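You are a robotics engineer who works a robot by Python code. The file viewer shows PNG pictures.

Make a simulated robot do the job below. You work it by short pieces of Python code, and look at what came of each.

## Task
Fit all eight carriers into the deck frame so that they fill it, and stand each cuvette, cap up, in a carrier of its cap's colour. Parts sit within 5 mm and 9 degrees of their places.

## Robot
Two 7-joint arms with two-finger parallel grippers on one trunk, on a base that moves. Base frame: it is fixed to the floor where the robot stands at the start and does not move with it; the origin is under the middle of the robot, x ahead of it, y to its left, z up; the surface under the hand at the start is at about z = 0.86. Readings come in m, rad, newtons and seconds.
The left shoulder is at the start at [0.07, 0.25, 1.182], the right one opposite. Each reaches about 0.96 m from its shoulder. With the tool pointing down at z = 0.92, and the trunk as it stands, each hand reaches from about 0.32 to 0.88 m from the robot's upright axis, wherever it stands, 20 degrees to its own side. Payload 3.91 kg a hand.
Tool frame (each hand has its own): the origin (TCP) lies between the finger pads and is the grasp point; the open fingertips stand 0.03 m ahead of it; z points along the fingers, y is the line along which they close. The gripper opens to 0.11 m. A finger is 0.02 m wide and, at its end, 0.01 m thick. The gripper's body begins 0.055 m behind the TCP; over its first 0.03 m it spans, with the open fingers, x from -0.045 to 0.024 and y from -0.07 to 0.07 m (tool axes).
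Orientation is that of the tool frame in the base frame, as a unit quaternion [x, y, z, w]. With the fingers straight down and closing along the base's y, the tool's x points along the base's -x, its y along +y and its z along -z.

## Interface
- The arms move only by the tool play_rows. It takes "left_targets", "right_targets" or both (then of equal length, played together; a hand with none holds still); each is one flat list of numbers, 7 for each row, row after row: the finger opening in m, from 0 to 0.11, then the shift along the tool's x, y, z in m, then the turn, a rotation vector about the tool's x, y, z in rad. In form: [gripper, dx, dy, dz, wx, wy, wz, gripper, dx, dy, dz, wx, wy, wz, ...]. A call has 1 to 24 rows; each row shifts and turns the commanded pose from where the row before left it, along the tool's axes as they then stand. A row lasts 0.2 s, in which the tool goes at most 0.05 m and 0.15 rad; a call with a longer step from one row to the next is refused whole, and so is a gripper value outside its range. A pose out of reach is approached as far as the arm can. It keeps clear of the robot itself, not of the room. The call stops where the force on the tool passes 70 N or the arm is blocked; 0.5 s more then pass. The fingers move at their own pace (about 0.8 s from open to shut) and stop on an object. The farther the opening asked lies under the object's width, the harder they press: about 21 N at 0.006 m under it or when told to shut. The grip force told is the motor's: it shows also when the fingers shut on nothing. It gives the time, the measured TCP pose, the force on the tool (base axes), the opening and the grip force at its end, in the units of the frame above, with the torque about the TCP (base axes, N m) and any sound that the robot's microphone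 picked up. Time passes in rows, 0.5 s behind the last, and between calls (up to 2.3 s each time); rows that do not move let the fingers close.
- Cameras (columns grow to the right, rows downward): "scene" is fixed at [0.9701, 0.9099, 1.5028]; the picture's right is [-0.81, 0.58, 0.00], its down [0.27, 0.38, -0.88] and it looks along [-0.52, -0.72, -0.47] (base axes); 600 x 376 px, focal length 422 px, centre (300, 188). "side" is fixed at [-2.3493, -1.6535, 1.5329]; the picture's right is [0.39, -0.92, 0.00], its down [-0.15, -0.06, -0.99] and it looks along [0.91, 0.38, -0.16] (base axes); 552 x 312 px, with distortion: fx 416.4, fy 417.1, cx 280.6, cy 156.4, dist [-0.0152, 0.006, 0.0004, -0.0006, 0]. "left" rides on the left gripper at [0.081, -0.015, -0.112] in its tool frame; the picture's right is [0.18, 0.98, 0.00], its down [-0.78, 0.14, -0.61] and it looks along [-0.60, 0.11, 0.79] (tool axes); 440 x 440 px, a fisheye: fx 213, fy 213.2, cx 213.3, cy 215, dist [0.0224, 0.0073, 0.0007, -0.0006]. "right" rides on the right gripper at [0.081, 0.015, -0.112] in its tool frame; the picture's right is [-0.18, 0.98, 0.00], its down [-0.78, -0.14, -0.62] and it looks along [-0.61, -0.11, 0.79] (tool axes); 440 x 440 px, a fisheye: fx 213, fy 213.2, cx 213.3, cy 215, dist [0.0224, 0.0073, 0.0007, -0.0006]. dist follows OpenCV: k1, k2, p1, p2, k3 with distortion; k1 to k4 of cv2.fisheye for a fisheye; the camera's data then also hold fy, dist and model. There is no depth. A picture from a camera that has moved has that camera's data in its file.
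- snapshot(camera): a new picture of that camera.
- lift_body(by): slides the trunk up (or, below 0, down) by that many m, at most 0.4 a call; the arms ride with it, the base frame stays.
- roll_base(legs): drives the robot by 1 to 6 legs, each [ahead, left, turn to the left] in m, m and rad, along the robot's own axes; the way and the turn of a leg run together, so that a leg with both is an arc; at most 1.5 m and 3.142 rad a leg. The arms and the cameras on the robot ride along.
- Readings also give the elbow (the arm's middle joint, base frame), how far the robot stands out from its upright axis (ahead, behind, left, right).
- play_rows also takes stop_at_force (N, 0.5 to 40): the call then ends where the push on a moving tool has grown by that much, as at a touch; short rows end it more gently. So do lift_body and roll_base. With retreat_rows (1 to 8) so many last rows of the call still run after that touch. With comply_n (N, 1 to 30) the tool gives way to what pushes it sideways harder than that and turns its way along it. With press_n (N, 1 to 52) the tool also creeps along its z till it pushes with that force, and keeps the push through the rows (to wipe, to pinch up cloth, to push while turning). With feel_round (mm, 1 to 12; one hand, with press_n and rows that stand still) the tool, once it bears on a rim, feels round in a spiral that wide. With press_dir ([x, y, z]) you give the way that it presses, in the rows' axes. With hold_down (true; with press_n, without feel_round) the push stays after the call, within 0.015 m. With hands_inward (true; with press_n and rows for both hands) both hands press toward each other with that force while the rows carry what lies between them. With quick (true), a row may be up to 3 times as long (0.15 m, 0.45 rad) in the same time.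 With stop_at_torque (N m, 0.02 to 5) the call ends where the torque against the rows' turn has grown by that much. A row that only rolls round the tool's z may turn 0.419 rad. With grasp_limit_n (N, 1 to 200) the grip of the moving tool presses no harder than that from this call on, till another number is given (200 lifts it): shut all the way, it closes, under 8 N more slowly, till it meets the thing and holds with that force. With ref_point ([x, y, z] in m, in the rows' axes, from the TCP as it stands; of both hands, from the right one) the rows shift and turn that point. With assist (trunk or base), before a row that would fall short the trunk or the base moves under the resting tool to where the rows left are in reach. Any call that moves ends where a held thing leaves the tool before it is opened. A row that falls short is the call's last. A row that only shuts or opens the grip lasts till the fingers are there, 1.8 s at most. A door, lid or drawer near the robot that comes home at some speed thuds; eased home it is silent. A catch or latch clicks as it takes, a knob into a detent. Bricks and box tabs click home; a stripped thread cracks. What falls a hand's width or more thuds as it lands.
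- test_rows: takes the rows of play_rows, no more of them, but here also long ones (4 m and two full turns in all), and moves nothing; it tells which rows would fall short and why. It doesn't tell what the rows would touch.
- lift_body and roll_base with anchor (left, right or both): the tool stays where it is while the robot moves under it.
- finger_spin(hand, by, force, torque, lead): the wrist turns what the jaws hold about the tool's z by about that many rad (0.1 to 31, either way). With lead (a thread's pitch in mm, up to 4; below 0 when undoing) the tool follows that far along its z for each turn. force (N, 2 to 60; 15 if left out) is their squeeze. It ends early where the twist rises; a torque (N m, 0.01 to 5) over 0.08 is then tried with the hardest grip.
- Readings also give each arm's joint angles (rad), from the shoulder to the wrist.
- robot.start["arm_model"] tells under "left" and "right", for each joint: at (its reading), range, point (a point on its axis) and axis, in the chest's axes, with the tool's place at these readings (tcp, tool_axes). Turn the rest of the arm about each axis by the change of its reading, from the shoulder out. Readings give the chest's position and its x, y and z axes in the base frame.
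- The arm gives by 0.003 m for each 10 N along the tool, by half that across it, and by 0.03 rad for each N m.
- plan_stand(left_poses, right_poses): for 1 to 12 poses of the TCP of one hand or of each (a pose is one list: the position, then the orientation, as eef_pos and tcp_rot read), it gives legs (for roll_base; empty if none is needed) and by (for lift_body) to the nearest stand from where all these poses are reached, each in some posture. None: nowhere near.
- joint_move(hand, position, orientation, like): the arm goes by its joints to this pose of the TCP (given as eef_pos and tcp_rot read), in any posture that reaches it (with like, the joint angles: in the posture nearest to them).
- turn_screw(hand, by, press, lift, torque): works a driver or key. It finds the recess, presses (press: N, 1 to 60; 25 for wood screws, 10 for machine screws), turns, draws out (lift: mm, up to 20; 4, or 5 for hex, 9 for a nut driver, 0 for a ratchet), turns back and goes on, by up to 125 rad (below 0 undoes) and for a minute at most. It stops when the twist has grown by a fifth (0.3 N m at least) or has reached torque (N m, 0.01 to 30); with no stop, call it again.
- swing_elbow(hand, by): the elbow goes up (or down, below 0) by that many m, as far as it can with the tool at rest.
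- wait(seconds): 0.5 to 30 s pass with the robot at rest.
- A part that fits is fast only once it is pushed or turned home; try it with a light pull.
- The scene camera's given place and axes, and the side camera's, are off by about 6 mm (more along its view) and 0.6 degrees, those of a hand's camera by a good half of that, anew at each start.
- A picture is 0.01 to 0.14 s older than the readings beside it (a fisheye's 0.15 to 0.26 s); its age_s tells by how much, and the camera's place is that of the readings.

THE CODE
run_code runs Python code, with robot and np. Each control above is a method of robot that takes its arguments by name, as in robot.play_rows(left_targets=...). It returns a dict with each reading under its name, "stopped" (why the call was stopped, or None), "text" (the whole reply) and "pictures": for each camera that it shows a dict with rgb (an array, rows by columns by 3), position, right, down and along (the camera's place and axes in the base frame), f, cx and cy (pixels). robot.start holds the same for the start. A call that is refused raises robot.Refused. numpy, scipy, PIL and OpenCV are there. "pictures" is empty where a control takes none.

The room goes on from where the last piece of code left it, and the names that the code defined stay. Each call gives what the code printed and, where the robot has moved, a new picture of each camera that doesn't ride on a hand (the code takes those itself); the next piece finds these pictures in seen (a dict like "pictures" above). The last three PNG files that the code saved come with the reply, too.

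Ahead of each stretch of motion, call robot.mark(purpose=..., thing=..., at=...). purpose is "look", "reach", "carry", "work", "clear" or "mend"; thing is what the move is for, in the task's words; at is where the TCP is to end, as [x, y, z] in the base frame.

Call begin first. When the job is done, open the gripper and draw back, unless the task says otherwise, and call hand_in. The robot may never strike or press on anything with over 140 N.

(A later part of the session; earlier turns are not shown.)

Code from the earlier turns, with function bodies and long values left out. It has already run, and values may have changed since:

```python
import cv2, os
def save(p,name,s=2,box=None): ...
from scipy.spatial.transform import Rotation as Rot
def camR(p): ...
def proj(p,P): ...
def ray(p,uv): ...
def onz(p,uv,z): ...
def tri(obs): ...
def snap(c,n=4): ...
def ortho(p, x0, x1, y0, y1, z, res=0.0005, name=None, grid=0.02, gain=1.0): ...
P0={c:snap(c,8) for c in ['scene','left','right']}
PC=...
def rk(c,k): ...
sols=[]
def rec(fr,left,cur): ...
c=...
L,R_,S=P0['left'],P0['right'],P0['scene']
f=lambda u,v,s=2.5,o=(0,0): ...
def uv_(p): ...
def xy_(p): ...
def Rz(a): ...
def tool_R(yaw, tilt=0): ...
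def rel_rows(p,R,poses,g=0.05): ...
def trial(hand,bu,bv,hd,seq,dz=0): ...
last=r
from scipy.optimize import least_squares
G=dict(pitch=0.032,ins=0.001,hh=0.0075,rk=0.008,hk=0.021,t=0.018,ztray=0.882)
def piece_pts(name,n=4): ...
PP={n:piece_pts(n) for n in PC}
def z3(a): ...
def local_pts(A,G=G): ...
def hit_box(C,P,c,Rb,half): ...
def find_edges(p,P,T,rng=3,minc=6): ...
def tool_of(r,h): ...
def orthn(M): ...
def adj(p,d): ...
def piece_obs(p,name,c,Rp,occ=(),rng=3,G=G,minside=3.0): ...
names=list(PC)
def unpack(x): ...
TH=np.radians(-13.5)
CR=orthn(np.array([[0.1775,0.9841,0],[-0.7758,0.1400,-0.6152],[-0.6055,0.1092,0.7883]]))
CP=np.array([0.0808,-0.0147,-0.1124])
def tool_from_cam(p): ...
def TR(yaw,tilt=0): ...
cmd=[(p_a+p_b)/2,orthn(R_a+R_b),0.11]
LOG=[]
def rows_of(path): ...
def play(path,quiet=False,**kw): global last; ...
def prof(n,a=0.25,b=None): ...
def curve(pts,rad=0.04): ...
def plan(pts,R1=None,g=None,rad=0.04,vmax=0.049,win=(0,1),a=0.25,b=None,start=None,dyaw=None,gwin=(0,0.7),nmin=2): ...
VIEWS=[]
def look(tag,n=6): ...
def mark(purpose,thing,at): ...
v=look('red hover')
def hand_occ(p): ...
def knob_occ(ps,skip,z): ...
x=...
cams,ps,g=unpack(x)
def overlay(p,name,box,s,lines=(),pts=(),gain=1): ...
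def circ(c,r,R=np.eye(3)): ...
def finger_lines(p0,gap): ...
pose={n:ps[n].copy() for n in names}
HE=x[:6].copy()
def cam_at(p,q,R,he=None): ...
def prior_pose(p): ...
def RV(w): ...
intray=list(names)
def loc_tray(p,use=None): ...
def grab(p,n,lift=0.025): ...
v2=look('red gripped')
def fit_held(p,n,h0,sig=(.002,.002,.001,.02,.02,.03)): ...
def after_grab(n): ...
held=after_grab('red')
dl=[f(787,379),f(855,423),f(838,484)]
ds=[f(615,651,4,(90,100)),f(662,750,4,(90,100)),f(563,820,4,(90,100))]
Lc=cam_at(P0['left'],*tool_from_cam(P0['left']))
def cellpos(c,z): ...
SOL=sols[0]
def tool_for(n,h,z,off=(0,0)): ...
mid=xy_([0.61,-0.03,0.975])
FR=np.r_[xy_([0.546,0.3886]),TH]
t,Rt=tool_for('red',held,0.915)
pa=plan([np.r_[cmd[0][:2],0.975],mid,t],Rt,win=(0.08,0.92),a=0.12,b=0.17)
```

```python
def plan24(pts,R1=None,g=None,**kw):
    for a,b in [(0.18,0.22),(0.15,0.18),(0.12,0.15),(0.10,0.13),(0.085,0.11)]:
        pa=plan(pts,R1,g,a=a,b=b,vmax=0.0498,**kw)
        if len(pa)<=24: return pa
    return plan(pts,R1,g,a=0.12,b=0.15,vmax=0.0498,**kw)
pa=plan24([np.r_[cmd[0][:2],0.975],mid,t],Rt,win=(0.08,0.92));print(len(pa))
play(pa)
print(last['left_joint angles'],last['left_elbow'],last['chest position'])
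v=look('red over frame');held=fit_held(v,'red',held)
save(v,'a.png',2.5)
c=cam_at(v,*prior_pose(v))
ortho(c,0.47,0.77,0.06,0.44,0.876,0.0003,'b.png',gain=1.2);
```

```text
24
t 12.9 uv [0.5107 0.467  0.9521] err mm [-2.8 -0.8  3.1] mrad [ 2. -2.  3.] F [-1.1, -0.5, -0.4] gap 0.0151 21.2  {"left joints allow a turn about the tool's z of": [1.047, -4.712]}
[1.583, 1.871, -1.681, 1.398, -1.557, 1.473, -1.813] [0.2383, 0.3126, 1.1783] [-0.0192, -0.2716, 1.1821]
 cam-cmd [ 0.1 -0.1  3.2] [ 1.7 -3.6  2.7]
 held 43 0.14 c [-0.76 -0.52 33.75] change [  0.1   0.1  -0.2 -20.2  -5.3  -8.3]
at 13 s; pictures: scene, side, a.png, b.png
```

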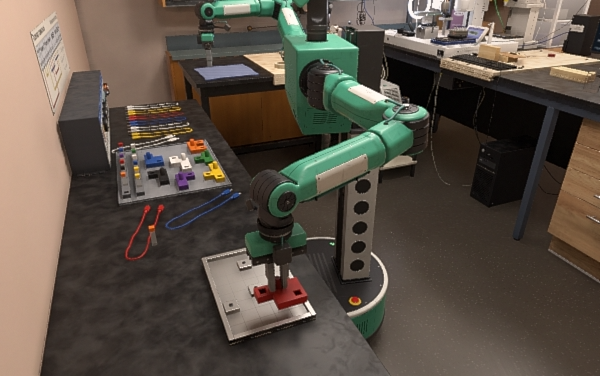

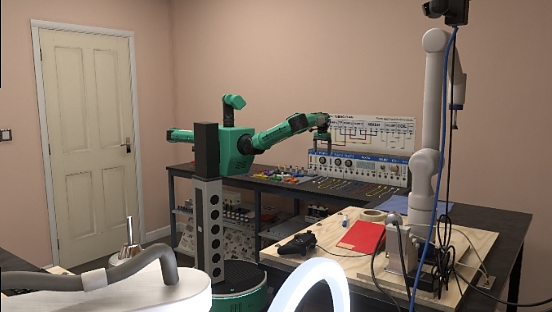

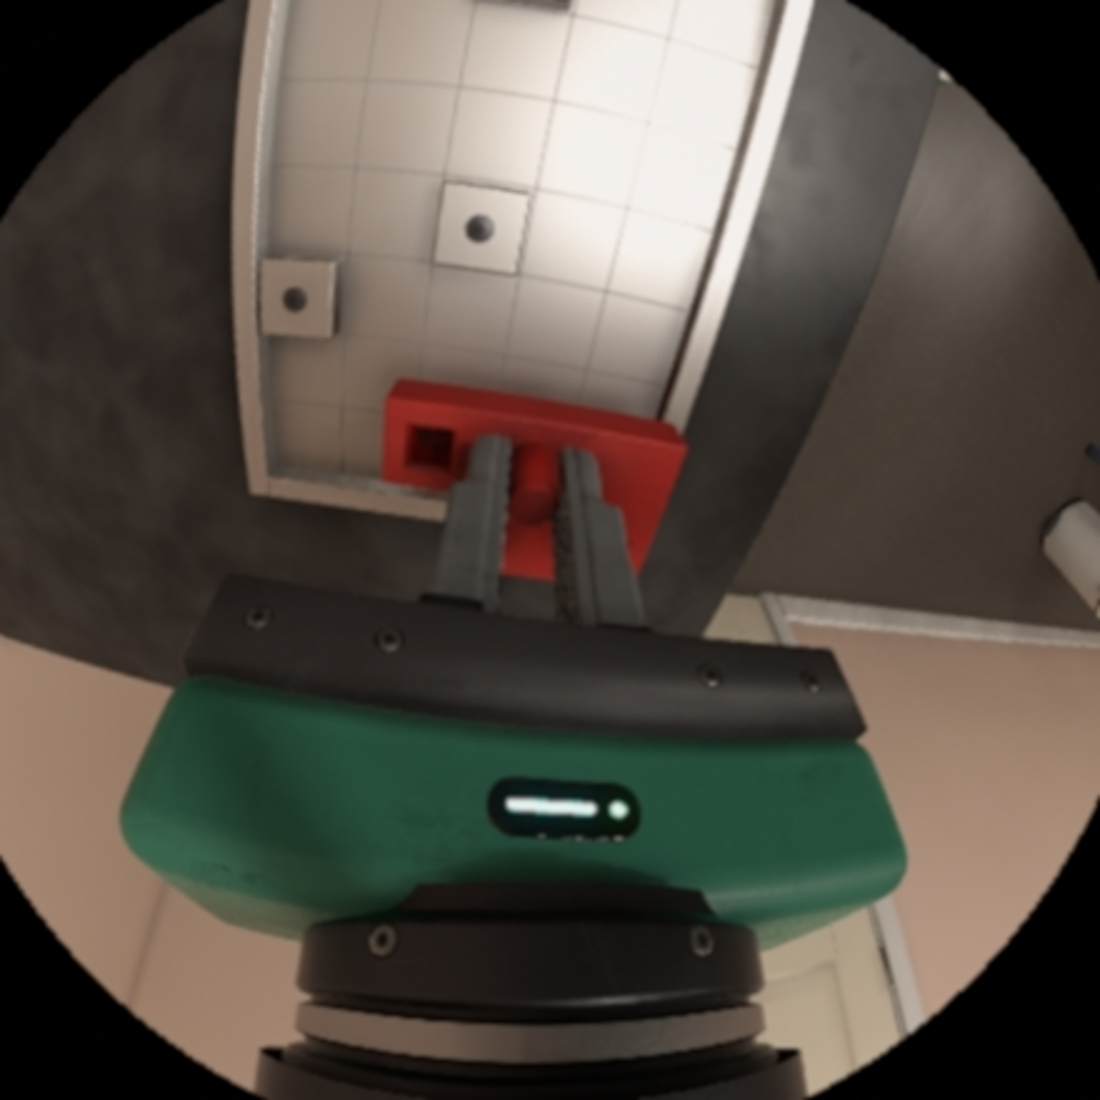

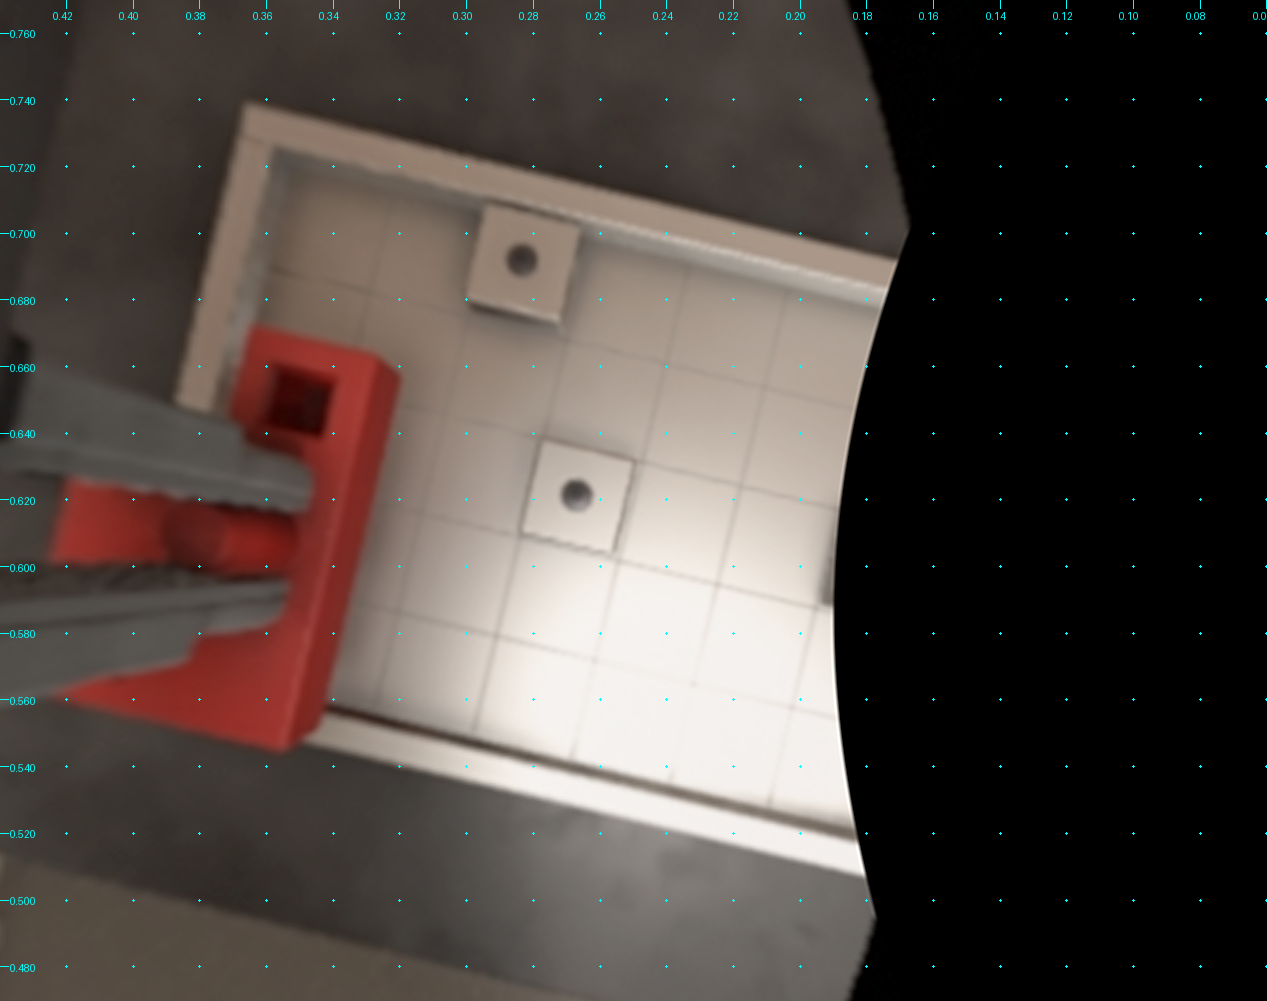

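```python
from scipy.ndimage import gaussian_filter1d as gf1
def find_ridge(p,P,T,rng=3,minc=0.7):
    a=proj(p,P);t=proj(p,P+T*1e-4)-a;t/=np.linalg.norm(t,axis=1,keepdims=True);n=np.c_[-t[:,1],t[:,0]]
    s=np.arange(-rng-3,rng+3.01,0.25);prof=0
    for k in np.arange(-2,2.1,1):
        q=(a[:,None]+s[None,:,None]*n[:,None]+k*t[:,None]).astype(np.float32)
        prof=prof+cv2.remap(p['flt'],q[...,0],q[...,1],cv2.INTER_CUBIC).mean(2)/5
    gr=gf1(prof-prof.mean(1,keepdims=True),3.5,axis=1,order=2,mode='nearest')*16
    pk=(gr[:,1:-1]>=gr[:,:-2])&(gr[:,1:-1]>gr[:,2:])&(abs(s[1:-1])<=rng)
    sc=np.where(pk,gr[:,1:-1],0);i=sc.argmax(1)+1;j=np.arange(len(a))
    y0,y1,y2=gr[j,i-1],gr[j,i],gr[j,i+1];off=s[i]+0.125*(y0-y2)/np.minimum(y0-2*y1+y2,-1e-9)
    ok=(sc.max(1)>minc)&(np.hypot(a[:,0]-p['cx'],a[:,1]-p['cy'])<238)&(a.min(1)>6)&(a.max(1)<434)
    return a+np.where(ok,off,0)[:,None]*n,n,ok,y1
PEGS=[(2,1),(2,4),(4,5)]
FG=np.array([0.864,0.876,0.876,0.011,0.0047]) # zfloor,zpeg,zrim,rim width,dot radius
FA=[] # x,y, w-vec, r-vec, tangent, kind
for i in range(5):
    for j in range(8):
        for s_ in (-.25,0,.25):
            if i<4 and (i,j) not in PEGS and (i+1,j) not in PEGS: FA.append([(i-1.5)*.032,(j-3.5+s_)*.032,0,0,0,0,0,1,0])
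            if j<7 and (i,j) not in PEGS and (i,j+1) not in PEGS: FA.append([(i-2+s_)*.032,(j-3)*.032,0,0,0,0,1,0,0])
for i,j in PEGS:
    for a in np.arange(12)*np.pi/6: FA.append([(i-2)*.032,(j-3.5)*.032,0,0,np.cos(a),np.sin(a),-np.sin(a),np.cos(a),1])
for sg in (1,-1):
    for y in np.linspace(-.128,.128,24): FA.append([sg*.08,y,sg,0,0,0,0,1,2])
    for y in np.linspace(-.08,.08,16): FA.append([y,sg*.128,0,sg,0,0,1,0,2])
FA=np.array(FA)
def frame_pts(A,FR,FG): return np.c_[A[:,:2]+A[:,2:4]*FG[3]+A[:,4:6]*FG[4],FG[A[:,8].astype(int)]]@Rz(FR[2]).T+np.r_[FR[:2],0]
placed={}
def piece_boxes(n,c,Rp,m=0.003):
    return [(c+Rp@np.array([a*.032,b*.032,-G['t']/2]),Rp,np.array([.0155+m,.0155+m,G['t']/2+m/2])) for a,b in PC[n][0]]+[(c+Rp[:,2]*G['hk']/2,Rp,np.array([.0075+m,.0075+m,G['hk']/2+m/2]))]
def frame_obs(c,FR,FG,occ,rng):
    P=frame_pts(FA,FR,FG);T=z3(FA[:,6:8])@Rz(FR[2]).T;C=c['position'];k=FA[:,8]==0
    e,n,ok,w=find_edges(c,P,T,rng);e[k],n[k],ok[k],_=find_ridge(c,P[k],T[k],rng)
    Rf=Rz(FR[2]);zc=(FG[0]+FG[1])/2;hz=(FG[1]-FG[0])/2+.001
    own=[(np.r_[FR[:2],zc]+Rf@[(i-2)*.032,(j-3.5)*.032,0],Rf,np.array([.02,.02,hz])) for i,j in PEGS]
    own+=[(np.r_[FR[:2],zc]+Rf@[s*.086,0,0],Rf,np.array([.009,.14,hz])) for s in(1,-1)]+[(np.r_[FR[:2],zc]+Rf@[0,s*.134,0],Rf,np.array([.09,.009,hz])) for s in(1,-1)]
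    for o in own: ok&=~(k&hit_box(C,P,*o))
    for o in occ: ok&=~hit_box(C,P,*o)
    ok&=~((FA[:,8]==2)&(((C-P)*(z3(FA[:,2:4])@Rf.T)).sum(1)>0))
    return FA[ok],e[ok],n[ok]
q,R=tool_from_cam(v);c=cam_at(v,q,R)
occ=hand_occ(v)+piece_boxes('red',q+R@held[0],R@held[1],0.004)
B=onz(c,f(480,229),0.876);FR[:2]+=B[:2]-cellpos((2,4),0)[:2]
y=np.r_[FR,FG,0,0]
for it in range(5):
    c=cam_at(v,q,RV(np.r_[y[8:],0])@R);A,e,nn=frame_obs(c,y[:3],y[3:8],occ,4 if it<2 else 2)
    s=least_squares(lambda y:np.r_[((proj(cam_at(v,q,RV(np.r_[y[8:],0])@R),frame_pts(A,y[:3],y[3:8]))-e)*nn).sum(1)/.3,y[8:]/.003,(y[4]-y[5])/.002],y,loss='soft_l1',x_scale=.001);y=s.x
    print(np.bincount(A[:,8].astype(int)),np.median(abs(s.fun))*.3)
print(uv_(y[:2]),np.degrees(y[2]),y[3:]); print(np.sqrt(np.diag(np.linalg.inv(s.jac.T@s.jac))))
inner=[np.r_[y[:2],y[5]]+Rz(y[2])@[a,b,0] for a in(-.08,.08) for b in np.linspace(-.128,.128,30)]+[np.r_[y[:2],y[5]]+Rz(y[2])@[a,.128,0] for a in np.linspace(-.08,.08,20)]
hp=local_pts(PP['red'])@(R@held[1]).T+q+R@held[0]
overlay(c,'a.png',(80,40,320,250),5,[],[(frame_pts(A,y[:3],y[3:8]),'blue'),(np.array(inner),'red'),(hp,'cyan'),(hp[PP['red'][:,10]==0]-(R@held[1])[:,2]*0.017,'yellow')])
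a=np.concatenate([v2['rgb'][140:240,140:290],v['rgb'][140:240,140:290]]);save(a,'b.png',5)
```

```text
[104  24  38] 0.0862450349077739
[104  24  38] 0.0860554921806975
[104  24  38] 0.089142720599697
[104  24  38] 0.08783576837811254
[104  24  38] 0.08881194161155621
[0.543  0.3885] -13.49185737200593 [0.8664 0.879  0.8814 0.0083 0.0046 0.0004 0.0018]
[0.0002 0.0002 0.0006 0.0002 0.0003 0.0007 0.0004 0.0001 0.0016 0.002 ]
at 13 s; pictures: a.png, b.png
```

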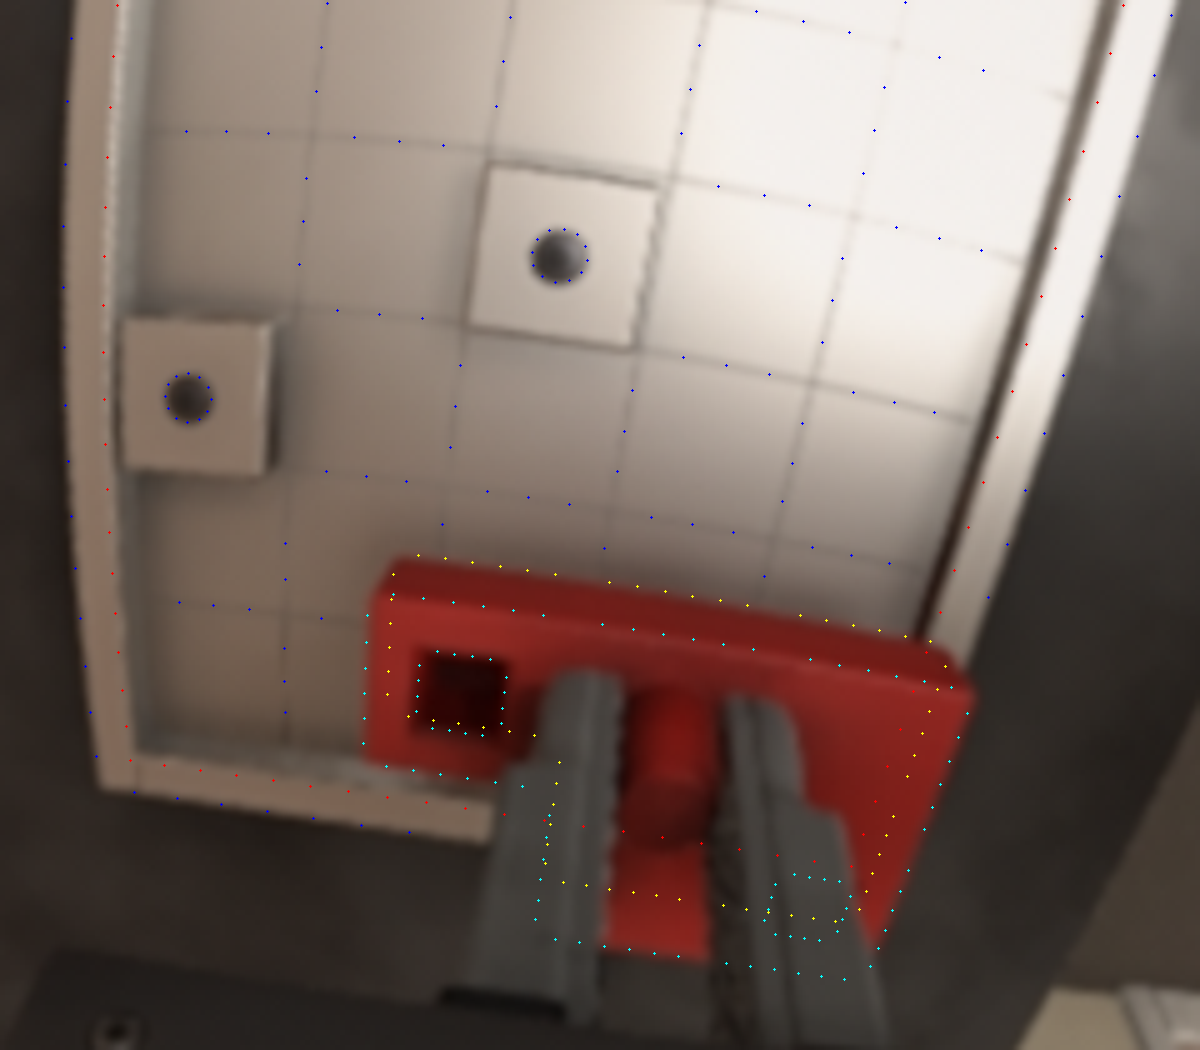

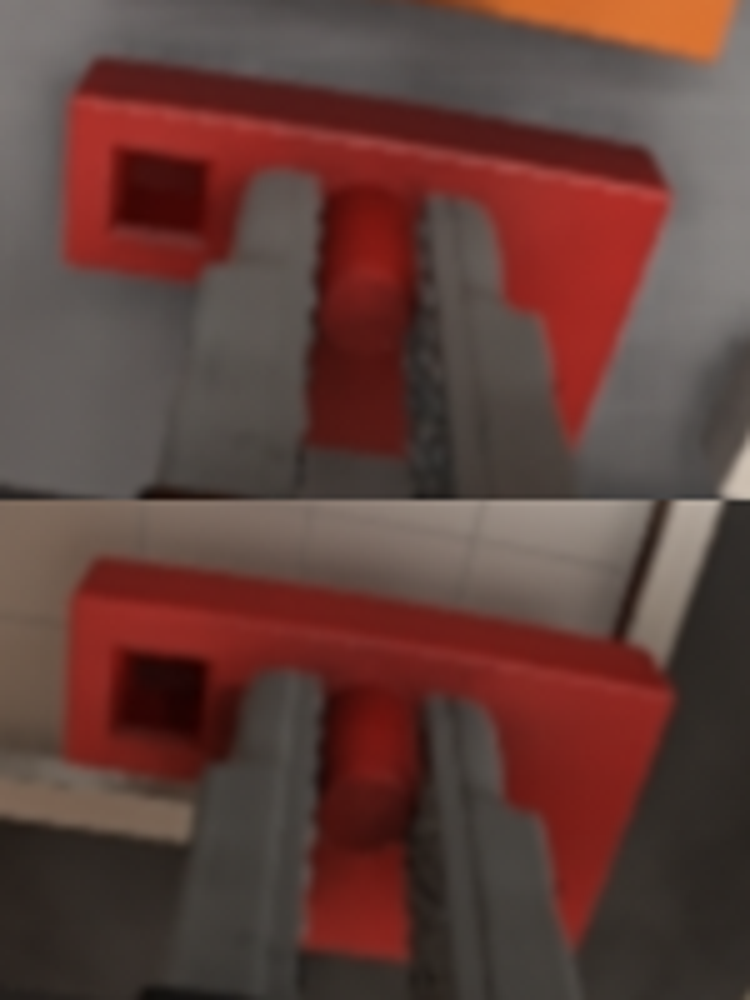

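```python
FR=y[:3].copy();FG=np.array([0.8664,0.8788,0.8784,0.0101,0.0046]);G['t']=0.016;G['zf']=FG[0]+0.016
def prior_pose(p):
    q,R=tool_from_cam(p)
    if 'read' in p: return .75*q+.25*p['read'][0],orthn(3*R+p['read'][1])
    return q,R
stood={}
def placed_obs(c,n,occ,rng):
    A=PP[n];pz=placed[n];c0=np.r_[pz[:2],G['zf']]
    A2,e,nn=piece_obs(c,n,c0,Rz(pz[2]),occ=occ+knob_occ(placed,n,G['zf']),rng=rng)
    # outline next to another carrier is left out
    k,o=SOL[n];taken={(rk(cc,SOL[m][0])[0]+SOL[m][1][0],rk(cc,SOL[m][0])[1]+SOL[m][1][1]) for m in placed for cc in PC[m][0]}
    keep=np.array([a[10]==1 or tuple(int(round(w)) for w in np.add(rk(a[:2]+.5*a[8:10],k),o)) not in taken for a in A2],bool)
    return A2[keep],e[keep],nn[keep]
def loc_frame(p,extra=(),free=None,use=None):
    q0,R0_=prior_pose(p);use=list(placed) if use is None else use;free=use if free is None else free;d=np.zeros(6+3*len(use))
    sg=np.concatenate([[.0015]*3,[.0012]*2,[.002]]+[[.0005,.0005,.008] if n in free else [.00003,.00003,.0005] for n in use])
    occ=hand_occ(p)+list(extra)+[(np.r_[s_[:2],G['zf']+0.022],Rz(FR[2]),np.array([.01,.01,.026])) for s_ in stood.values()]
    pb=[b for n in placed for b in piece_boxes(n,np.r_[placed[n][:2],G['zf']],Rz(placed[n][2]))]
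    for it in range(4):
        c=cam_at(p,q0+d[:3],RV(d[3:6])@R0_);rng=[4.5,3,2,1.5][it]
        A,e,nn=frame_obs(c,FR,FG,occ+pb,rng)
        ob=[(n,*placed_obs(c,n,occ,max(rng,2))) for n in use]
        def rs(d):
            c=cam_at(p,q0+d[:3],RV(d[3:6])@R0_)
            r=[((proj(c,frame_pts(A,FR,FG))-e)*nn).sum(1)/np.where(A[:,8]==2,.6,.3)]
            for i,(n,B,e2,n2) in enumerate(ob):
                z=placed[n]+d[6+3*i:9+3*i]
                r.append(((proj(c,local_pts(B)@Rz(z[2]).T+np.r_[z[:2],G['zf']])-e2)*n2).sum(1)/.5)
            return np.r_[np.concatenate(r),d/sg]
        s=least_squares(rs,d,loss='soft_l1',x_scale=.001);d=s.x
    p['q'],p['R']=q0+d[:3],RV(d[3:6])@R0_
    print(' locF',np.bincount(A[:,8].astype(int),minlength=3),round(np.median(abs(s.fun))*.3,2),'d',np.round(uv_(d[:3])*1e3,1),np.round(uv_(d[3:6])*1e3,1),'vs cmd',np.round(uv_(p['q']-p['cmd'][0])*1e3,1))
    p['placed']={}
    for i,(n,B,_,_) in enumerate(ob):
        z=placed[n]+d[6+3*i:9+3*i];p['placed'][n]=z
    print('  ',' | '.join('%s(%d) %.1f %.1f %.0f'%(n,len(B),*uv_(p['placed'][n][:2]-nominal(n)[:2])*1e3,(p['placed'][n][2]-nominal(n)[2])*1e3) for n,B,_,_ in ob if n in free))
    return p['q'],p['R']
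def nominal(n): return np.r_[cellpos(SOL[n][1],0)[:2],FR[2]+SOL[n][0]*np.pi/2]
def check(n,h0,p=None):
    p=p or look(n+' over frame');h=fit_held(p,n,h0,sig=(.001,.001,.0004,.005,.008,.02))
    q,R=prior_pose(p);q,R=loc_frame(p,piece_boxes(n,q+R@h[0],R@h[1],0.004))
    c=q+R@h[0];w=Rot.from_matrix(R@h[1]@Rz(nominal(n)[2]).T).as_rotvec()
    print(' piece off mm',np.round(uv_(c-cellpos(SOL[n][1],G['zf']))*1e3,2),'mrad',np.round(uv_(w)*1e3,1))
    return p,h
def goal(p,t,Rt): return t-p['q']+p['cmd'][0],Rt@p['R'].T@p['cmd'][1]
VIEWS.append(v2);h0=after_grab('red');VIEWS.pop()
v,held=check('red',h0,v)
t,Rt=goal(v,*tool_for('red',held,0.899))
play(plan([t],Rt,vmax=0.01,a=.4))
v,held=check('red',h0)
save(v,'a.png',3,(70,20,350,270))
```

```text
loc 353 0.16 d [0.4 0.8 1.3] [-0.7 -0.3 -0.1] vs cmd [-0.4  1.7  2.7]
 held 42 0.14 c [-0.88 -0.64 33.98] change [-0.3  0.9  0.  -0.1  0.1  2.6]
 held 43 0.14 c [-0.69 -0.29 33.67] change [ 0.2  0.3 -0.3 -3.4 -1.2 -0.4]
 locF [104  24  38] 0.09 d [0.7 0.2 0.1] [-0.3  1.1 -0.5] vs cmd [ 0.1 -0.1  3.2]
   
 piece off mm [ 2.77 -0.15 36.14] mrad [2.1 1.6 2.5]
t 13.7 uv [0.5087 0.4691 0.9315] err mm [-1.9  1.1  2.1] mrad [ 4. -0.  5.] F [0.0, 0.0, -0.6] gap 0.0151 20.8  {"left joints allow a turn about the tool's z of": [1.047, -4.712]}
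 cam-cmd [-1.3 -0.6  1.9] [ 5.7 -0.2  4.3]
 held 43 0.14 c [-0.68 -0.3  33.57] change [ 0.2  0.3 -0.4 -2.4 -3.7 -0.6]
 locF [98 24 30] 0.1 d [ 2.3 -1.4  8.7] [-0.7  1.   0.3] vs cmd [ 0.8 -1.5 10.6]
   
 piece off mm [ 0.64 -1.34 24.07] mrad [5.7 1.7 2.9]
at 14 s; pictures: scene, side, a.png
```

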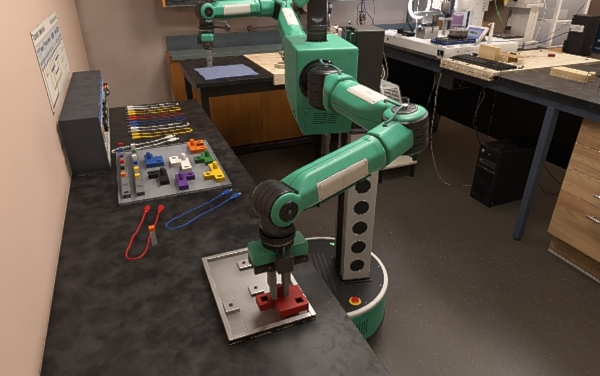

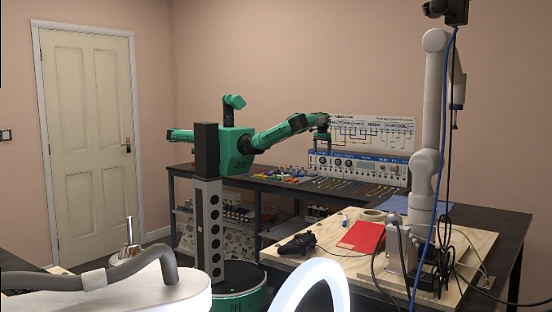

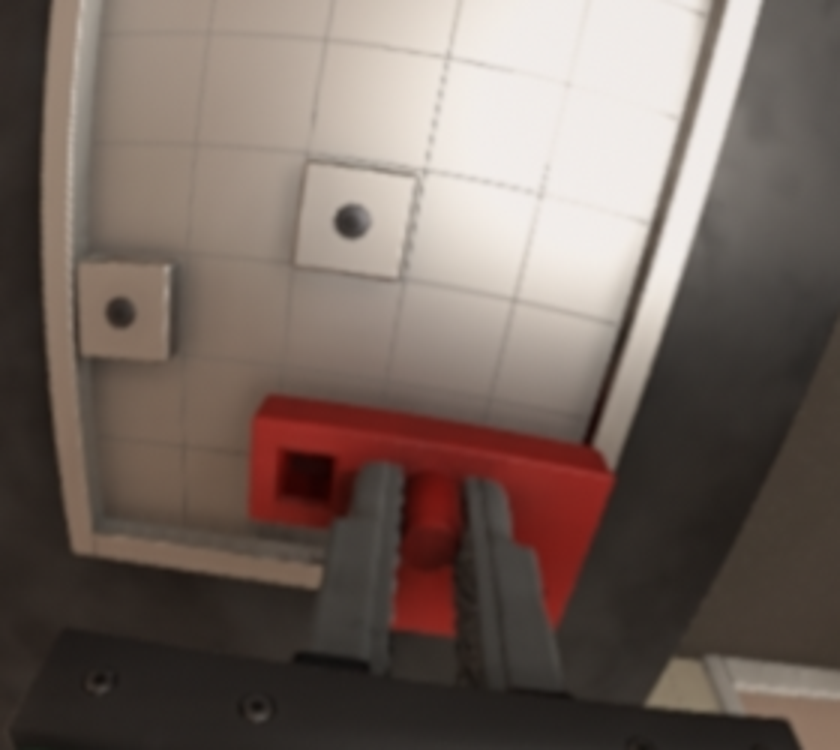

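```python
for i in range(3):
    r=robot.snapshot(camera='left');p=r['pictures']['left'];print(r.keys(),p['age_s'],p['position'],v['position'],np.abs(p['rgb'].astype(float)-v['rgb'])[60:250,100:330].mean())
v,held=check('red',h0)
```

```text
dict_keys(['stopped', 'text', 'taken', 'pictures']) 0.253 [0.6004 0.2534 1.0436] [0.6004 0.2534 1.0436] 7.4854157131960335
dict_keys(['stopped', 'text', 'taken', 'pictures']) 0.253 [0.6004 0.2534 1.0436] [0.6004 0.2534 1.0436] 1.0638520213577423
dict_keys(['stopped', 'text', 'taken', 'pictures']) 0.253 [0.6004 0.2534 1.0436] [0.6004 0.2534 1.0436] 0.6203585049580473
 cam-cmd [-1.3 -0.6  1.9] [ 5.7 -0.2  4.3]
 held 43 0.14 c [-0.64 -0.31 33.54] change [ 0.2  0.3 -0.4 -2.7 -2.8 -0.6]
 locF [99 24 30] 0.09 d [ 2.3 -1.4  8.7] [-0.7  0.9  0.2] vs cmd [ 0.8 -1.5 10.6]
   
 piece off mm [ 0.65 -1.37 24.1 ] mrad [4.8 2.  2.7]
at 14 s; pictures: none, as the robot has not moved
```

```python
def snap(c,n=4):
    ps=[robot.snapshot(camera=c)['pictures'][c] for i in range(n+2)][2:]
    p=dict(ps[-1]); p['rgb']=np.clip(np.mean([q['rgb'].astype(float) for q in ps],0)+.5,0,255).astype(np.uint8)
    return p
last=robot.wait(seconds=0.5);print(last['time'],uv_(np.array(last['left_eef_pos'])))
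v,held=check('red',h0)
```

```text
14.2 [0.5087 0.4688 0.9317]
 cam-cmd [-1.4 -0.8  2.2] [ 5.6 -0.2  4.3]
 held 43 0.19 c [-0.16 -0.15 32.53] change [ 0.7  0.5 -1.5 -9.   1.7 -2.1]
 locF [98 24 36] 0.11 d [ 1.2 -0.8  1.2] [-0.7  1.1  0.3] vs cmd [-0.3 -1.2  3.4]
   
 piece off mm [-0.58 -1.56 17.93] mrad [0.2 8.4 4.5]
at 14 s; pictures: scene, side
```

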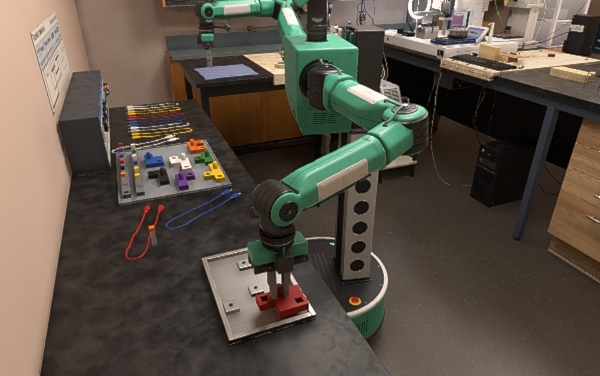

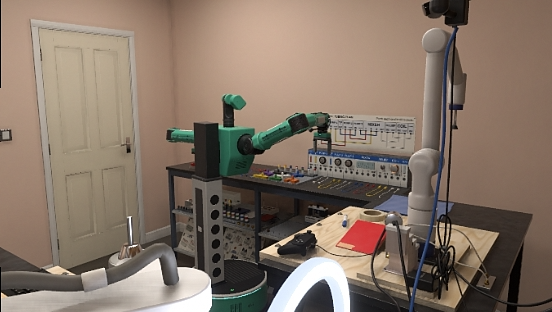

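```python
a=VIEWS[-2]['rgb'].astype(float);b=v['rgb'].astype(float)
print(v['age_s'])
im=np.concatenate([a[130:300,120:310],b[130:300,120:310],np.clip(128+4*(b-a),0,255)[130:300,120:310]],1).astype(np.uint8);save(im,'a.png',2.6)
def shift(a,b,box=(80,255,340,400)):
    A=cv2.cvtColor(a,cv2.COLOR_RGB2GRAY)[box[1]:box[3],box[0]:box[2]].astype(np.float32);B=cv2.cvtColor(b,cv2.COLOR_RGB2GRAY)[box[1]:box[3],box[0]:box[2]].astype(np.float32)
    return cv2.findTransformECC(A,B,np.eye(2,3,dtype=np.float32),cv2.MOTION_TRANSLATION)[1][:,2]
for w in VIEWS: print(w['tag'],w['age_s'],shift(v['rgb'],w['rgb'],(140,262,300,390)))
```

```text
0.228
red hover 0.255 [0.0227 0.1172]
red gripped 0.251 [0.0405 0.1376]
red over frame 0.238 [0.019  0.0117]
red over frame 0.253 [0.0056 0.0009]
red over frame 0.253 [ 0.0072 -0.0005]
red over frame 0.228 [-0. -0.]
at 14 s; pictures: a.png
```

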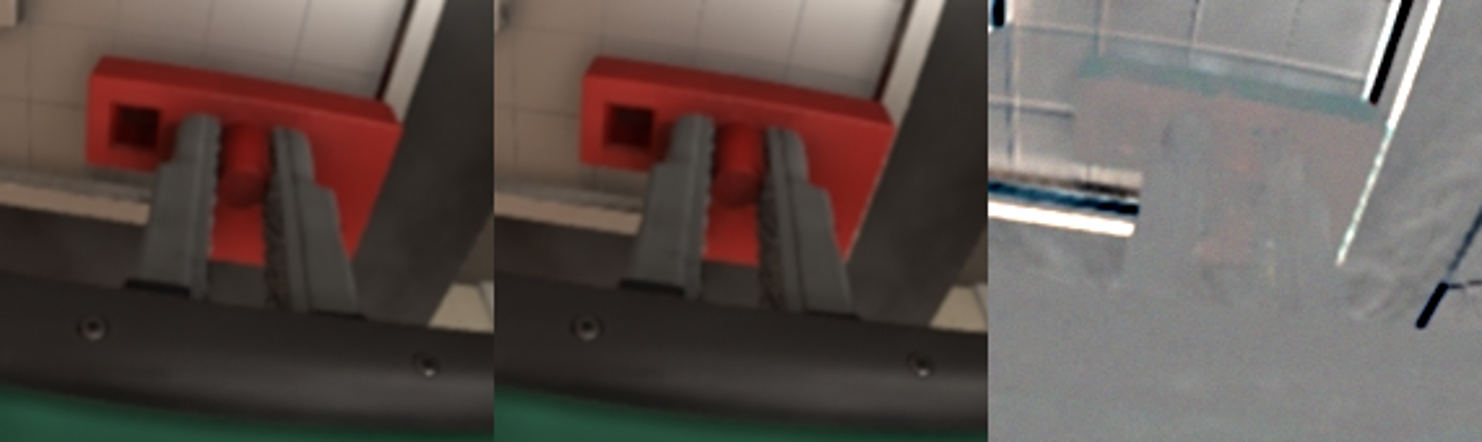

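```python
def check(n,h0,p=None,sig=(.0005,.0005,.00015,.003,.006,.02)):
    p=p or look(n+' over frame');h=fit_held(p,n,h0,sig=sig) if sig else h0
    q,R=prior_pose(p);q,R=loc_frame(p,piece_boxes(n,q+R@h[0],R@h[1],0.004))
    c=q+R@h[0];w=Rot.from_matrix(R@h[1]@Rz(nominal(n)[2]).T).as_rotvec()
    p['off']=uv_(c-cellpos(SOL[n][1],G['zf']))
    print(' piece off mm',np.round(p['off']*1e3,2),'mrad',np.round(uv_(w)*1e3,1))
    return p,h
held=fit_held(VIEWS[-2],'red',h0,sig=(.0005,.0005,.00015,.003,.006,.02))
def lower(p,n,h,off=(0,0),dz=0.0,F=5):
    t,Rt=goal(p,*tool_for(n,h,G['zf']+dz,off))
    H=cmd[0][2]-t[2]
    hs=[H-0.001,H-0.003]
    while hs[-1]>0.0045: hs.append(hs[-1]-0.004)
    hs+=[0,0,0]
    return play([(t+[0,0,k],Rt,cmd[2]) for k in hs],stop_at_force=F)
v,held=check('red',held,v,None)
lower(v,'red',held,(0.0003,-0.0003))
v,_=check('red',held)
save(v,'a.png',3,(70,20,350,270))
```

```text
held 43 0.16 c [-0.78 -0.3  33.83] change [ 0.1  0.3 -0.2 -1.6 -2.4 -0.3]
 locF [98 24 36] 0.11 d [ 1.2 -0.8  1.2] [-0.7  1.1  0.3] vs cmd [-0.3 -1.2  3.4]
   
 piece off mm [-0.44 -0.93 16.63] mrad [4.3 1.  2.7]
t 16.1 uv [0.5097 0.4697 0.9167] err mm [-1.6  0.9  3.9] mrad [-2.  4.  8.] F [-0.1, -0.2, -0.9] gap 0.0151 21.1 stopped in row 7 (left hand): the force on the tool changed by as much as was asked; the commanded pose now lies on the row's line, as far along as the tool got {"left joints allow a turn about the tool's z of": [1.047, -4.712], 'stopped in row 7 (left hand)': "the force on the tool changed by as much as was asked; the commanded pose now lies on the row's line, as far along as the tool got"}
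 cam-cmd [ 0.7 -1.1  0.2] [-1.  -0.4 -1.2]
 held 42 0.16 c [-0.83 -0.5  33.93] change [-0.1 -0.2  0.1 -0.1  2.3  0.8]
 locF [89 24 32] 0.13 d [ 0.3 -1.6  1.2] [0.7 0.9 0.7] vs cmd [ 0.8 -2.4  1.3]
   
 piece off mm [-0.18 -0.76  1.7 ] mrad [-8.8  3.6  2. ]
at 16 s; pictures: scene, side, a.png
```

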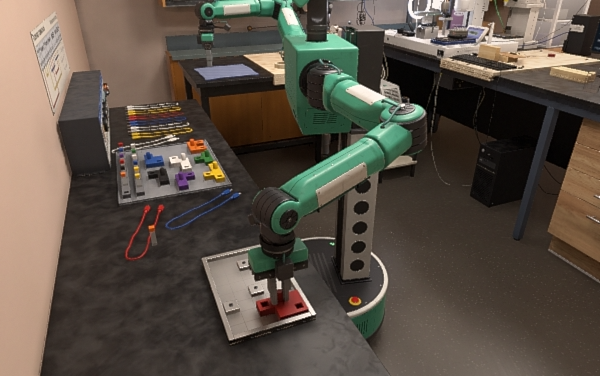

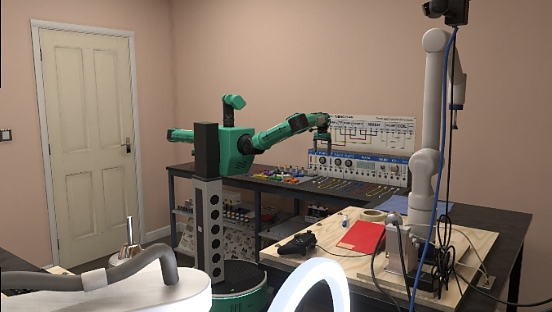

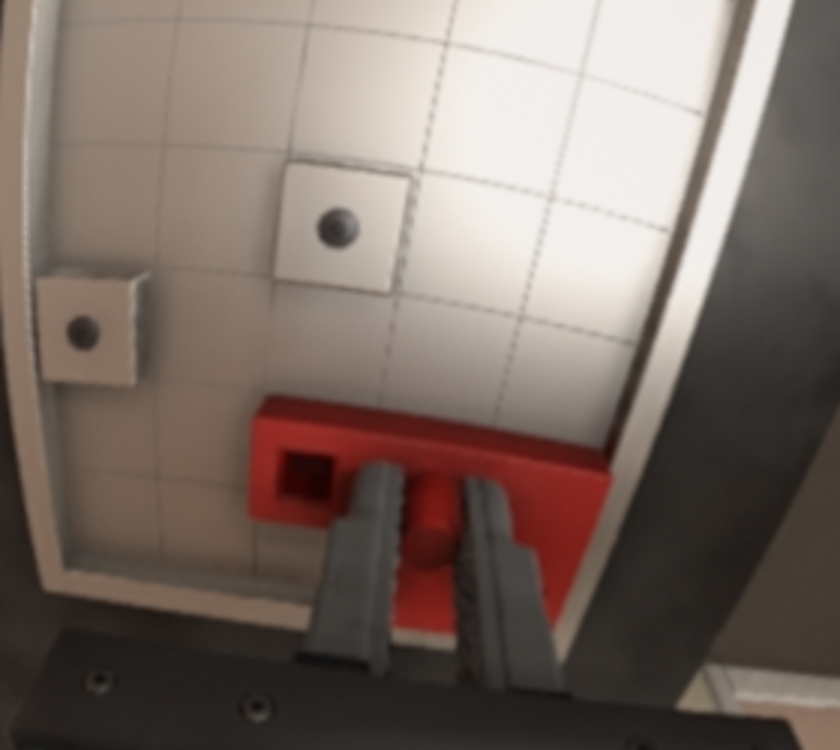

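```python
cmd[0]=np.r_[LOG[-1][0][:2],v['q'][2]-0.0034];cmd[1]=LOG[-1][1].copy()
OFF={'tray':xy_([0,0.001,0.002]),'frame':xy_([-0.0003,-0.001,0.0034])}
def play(path,**kw):
    global last
    r=robot.play_rows(left_targets=rows_of(path),**kw); last=r
    cmd[:]=[np.array(path[-1][0]),np.array(path[-1][1]),path[-1][2]]
    p,R=tool_of(r,'left');dr=Rot.from_matrix(R@cmd[1].T).as_rotvec()
    LOG.append((cmd[0].copy(),cmd[1].copy(),r))
    known={'stopped','text','time','pictures','trunk travel left (down, up)','robot x, y, heading','stands out','chest position','chest axes',"left joints allow a turn about the tool's z of"}|{h+k for h in('left_','right_') for k in('eef_pos','tcp_rot','ft_force','ft_torque','finger_gap','gripper_force','joint angles','elbow','mean force')}
    ex={k:v for k,v in r.items() if k not in known and not k.startswith('stopped')}
    print('t',r['time'],len(path),'uv',uv_(p),'err',np.round(uv_(p-cmd[0])*1e3,1),np.round(uv_(dr)*1e3,0),'F',np.round(uv_(r.get('left_mean force',r['left_ft_force'])),1),'gap',r['left_finger_gap'],r['left_gripper_force'],(r['stopped'] or '')[:110],ex or '')
    if r['stopped']:
        if 'stop_at_force' in kw: cmd[0][2]=p[2]-OFF['frame' if uv_(p)[1]>0.2 else 'tray'][2]+0.001
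        else:
            cmd[0],cmd[1]=p,R; raise Exception(r['text'])
    return r
def go(pts,R1=None,g=None,still=1,**kw):
    for a,b in [(0.18,0.22),(0.15,0.18),(0.12,0.15),(0.10,0.13),(0.085,0.11)]:
        pa=plan(pts,R1,g,a=a,b=b,vmax=0.0498,**kw)
        if len(pa)+still<=24: break
    if len(pa)>24: raise Exception('too long %d'%len(pa))
    tr=robot.test_rows(left_targets=rows_of(pa))['text']
    if 'every row' not in tr: raise Exception(tr)
    k=min(still,24-len(pa));play(pa+pa[-1:]*k)
    if k<still: settle()
def settle():
    global last
    last=robot.wait(seconds=0.5)
def release(n,d=(0,0,0),g=0.034):
    t=cmd[0]+xy_(d)
    if np.any(d): play([(t,cmd[1],cmd[2])]*2)
    mark('clear',n,t+[0,0,0.04])
    play([(t,cmd[1],g)])
def to_piece(n,yaw,dyaw=None):
    t=np.r_[pose[n][:2],0.950]
    mark('reach',n+' carrier',np.r_[t[:2],0.9145])
    m=xy_([0.61,-0.03,0.975])
    go([np.r_[cmd[0][:2],0.968],m,t-OFF['tray']],tool_R(pose[n][2]+np.radians(yaw)),0.04,win=(0.1,0.9),gwin=(0.2,0.7),dyaw=dyaw)
    p=look(n+' hover');loc_tray(p);return p
release('red carrier',(0,0.0008,-0.0012))
placed['red']=nominal('red')
v=to_piece('blue',0)
save(v,'a.png',2)
```

```text
t 16.5 2 uv [0.5099 0.4702 0.9163] err [-1.5  0.6  2.9] [1. 4. 6.] F [-0.5 -1.3  1.5] gap 0.0151 21.0  
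t 17.1 1 uv [0.5106 0.4701 0.9161] err [-0.8  0.5  2.7] [1. 4. 6.] F [-0.4 -0.7  2.1] gap 0.0336 0.1  
t 22.9 24 uv [ 0.7059 -0.419   0.9521] err [4.5 0.9 4.1] [-2.  4.  7.] F [-0.3 -0.1 -0.2] gap 0.0401 0.0  
 cam-cmd [3.6 1.4 2.7] [-0.9  2.6  6.9]
 loc 279 0.19 d [ 0.8 -1.2  0.9] [0.1 0.2 0.7] vs cmd [4.7 0.1 4. ]
at 23 s; pictures: scene, side, a.png
```

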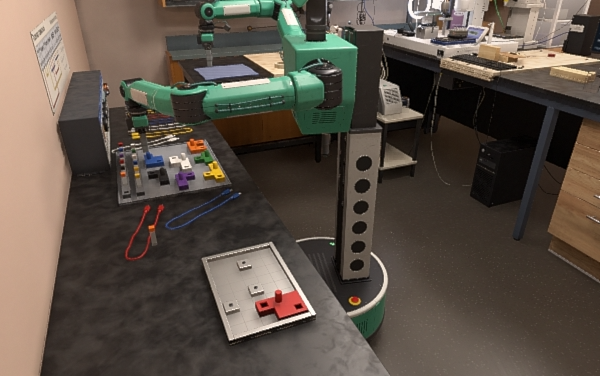

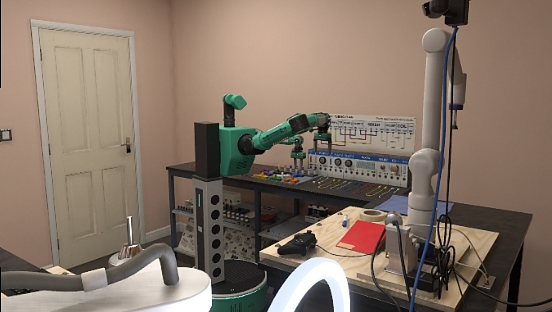

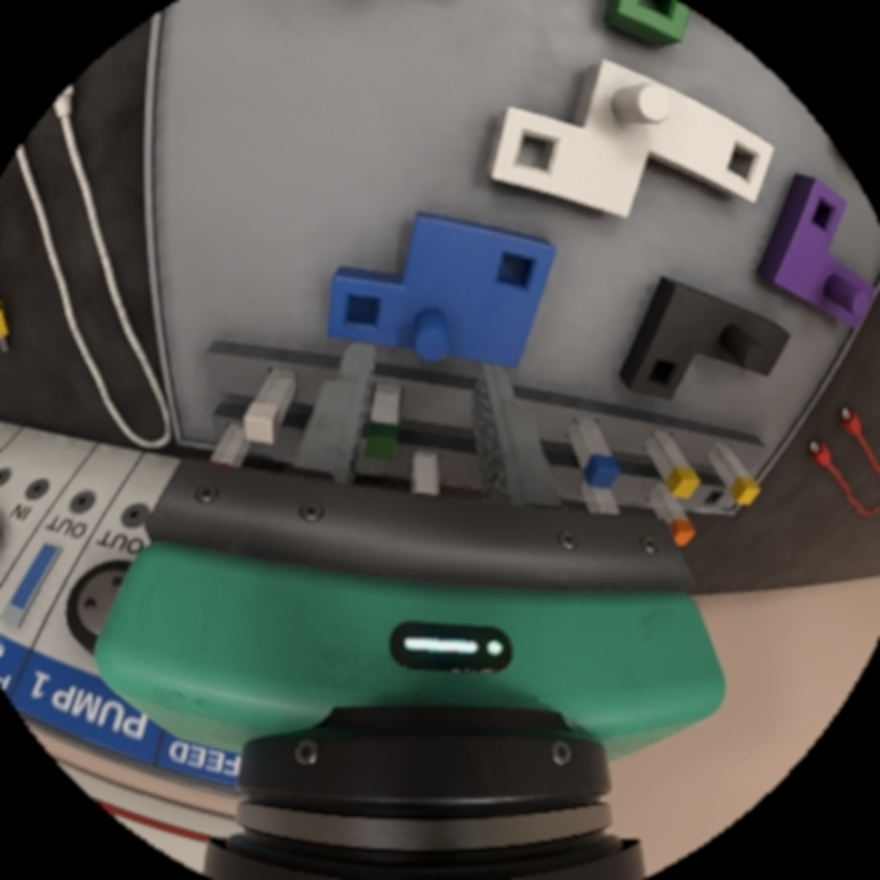

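```python
KP=np.diag([.005**2]*3+[.005**2]*3);OFF={'tray':np.zeros(3),'frame':np.zeros(3)}
def kf(p,R,sp=.0011,sr=.0035):
    global KP
    z=np.r_[p-cmd[0],Rot.from_matrix(R@cmd[1].T).as_rotvec()]
    K=KP@np.linalg.inv(KP+np.diag([sp**2]*3+[sr**2]*3));e=K@z;KP=(np.eye(6)-K)@KP
    cmd[0]=cmd[0]+e[:3];cmd[1]=RV(e[3:])@cmd[1]
def play(path,upd=True,**kw):
    global last,KP
    r=robot.play_rows(left_targets=rows_of(path),**kw); last=r
    d=path[-1][0]-cmd[0];F=np.eye(6);F[:3,3:]=[[0,d[2],-d[1]],[-d[2],0,d[0]],[d[1],-d[0],0]]
    KP=F@KP@F.T+np.diag([.0003**2]*3+[.001**2]*3)
    cmd[:]=[np.array(path[-1][0]),np.array(path[-1][1]),path[-1][2]]
    p,R=tool_of(r,'left');dr=Rot.from_matrix(R@cmd[1].T).as_rotvec()
    LOG.append((cmd[0].copy(),cmd[1].copy(),r))
    known={'stopped','text','time','pictures','trunk travel left (down, up)','robot x, y, heading','stands out','chest position','chest axes',"left joints allow a turn about the tool's z of"}|{h+k for h in('left_','right_') for k in('eef_pos','tcp_rot','ft_force','ft_torque','finger_gap','gripper_force','joint angles','elbow','mean force')}
    ex={k:v for k,v in r.items() if k not in known and not k.startswith('stopped')}
    print('t',r['time'],len(path),'uv',uv_(p),'err',np.round(uv_(p-cmd[0])*1e3,1),np.round(uv_(dr)*1e3,0),'F',np.round(uv_(r.get('left_mean force',r['left_ft_force'])),1),'gap',r['left_finger_gap'],r['left_gripper_force'],(r['stopped'] or '')[:70],ex or '')
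    if r['stopped'] or 'press_n' in kw or 'comply_n' in kw:
        KP+=np.diag([.003**2]*2+[.05**2]+[.006**2]*3)
        if r['stopped'] and 'as much as was asked' not in r['stopped'] and 'press_n' not in kw:
            cmd[0],cmd[1]=p,R; raise Exception(r['text'])
    kf(p,R)
    return r
kf(v['q'],v['R'],.0005,.002);v['cmd']=(cmd[0].copy(),cmd[1].copy())
def grab(p,n):
    t=np.r_[pose[n][:2],G['ztray']+0.033]-p['q']+cmd[0]
    yw=np.arctan2(-p['R'][0,1],p['R'][1,1]);yw=pose[n][2]+np.round((yw-pose[n][2])/(np.pi/12))*np.pi/12
    pa=plan([np.r_[t[:2],cmd[0][2]-0.012],t],tool_R(yw),vmax=0.02,a=0.3,b=0.5,rad=0.005,nmin=3)
    e=pa[-1];pa+=[e,(e[0],e[1],0.0),(e[0],e[1],0.0)]
    play(pa)
def carry(n,h,ztop,dyaw=None,off=(0,0)):
    t,Rt=tool_for(n,h,ztop,off)
    mark('carry',n+' carrier',tool_for(n,h,G['zf'])[0])
    pts=[np.r_[cmd[0][:2],0.975],xy_([0.60,-0.03,0.98]),np.r_[t[:2],0.978],t]
    pa=plan(pts,Rt,vmax=0.0498,a=0.12,b=0.25,win=(0.08,0.88),dyaw=dyaw,rad=0.025)
    return pa
grab(v,'blue');h0=after_grab('blue')
pa=carry('blue',h0,0.903);print(len(pa));print(np.array([uv_(a[0]) for a in pa[:5]+pa[-7:]]))
```

```text
t 24.5 6 uv [ 0.7002 -0.4176  0.914 ] err [-1.2  1.3 -0.4] [ 2.  2. -1.] F [ 0.6 -0.4  2.8] gap 0.0151 21.1  
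 cam-cmd [-0.5  1.4 -0.6] [-1.9  2.2 -0.7]
 loc 184 0.16 d [0.7 0.1 1.1] [-0.   0.3  0.4] vs cmd [0.1 1.3 0.6]
 held 70 0.23 c [-0.84 -0.33 34.  ] change [-0.5  1.3  0.6  0.2  0.  -6.9]
24
[[ 0.7011 -0.4186  0.9228]
 [ 0.7011 -0.4186  0.9484]
 [ 0.6948 -0.3943  0.9753]
 [ 0.6825 -0.3469  0.9759]
 [ 0.6701 -0.2994  0.9765]
 [ 0.5324  0.3224  0.9785]
 [ 0.5239  0.3665  0.9783]
 [ 0.517   0.4026  0.9781]
 [ 0.5119  0.4293  0.9721]
 [ 0.5107  0.4358  0.9533]
 [ 0.5107  0.4358  0.9411]
 [ 0.5107  0.4358  0.937 ]]
at 25 s; pictures: scene, side
```

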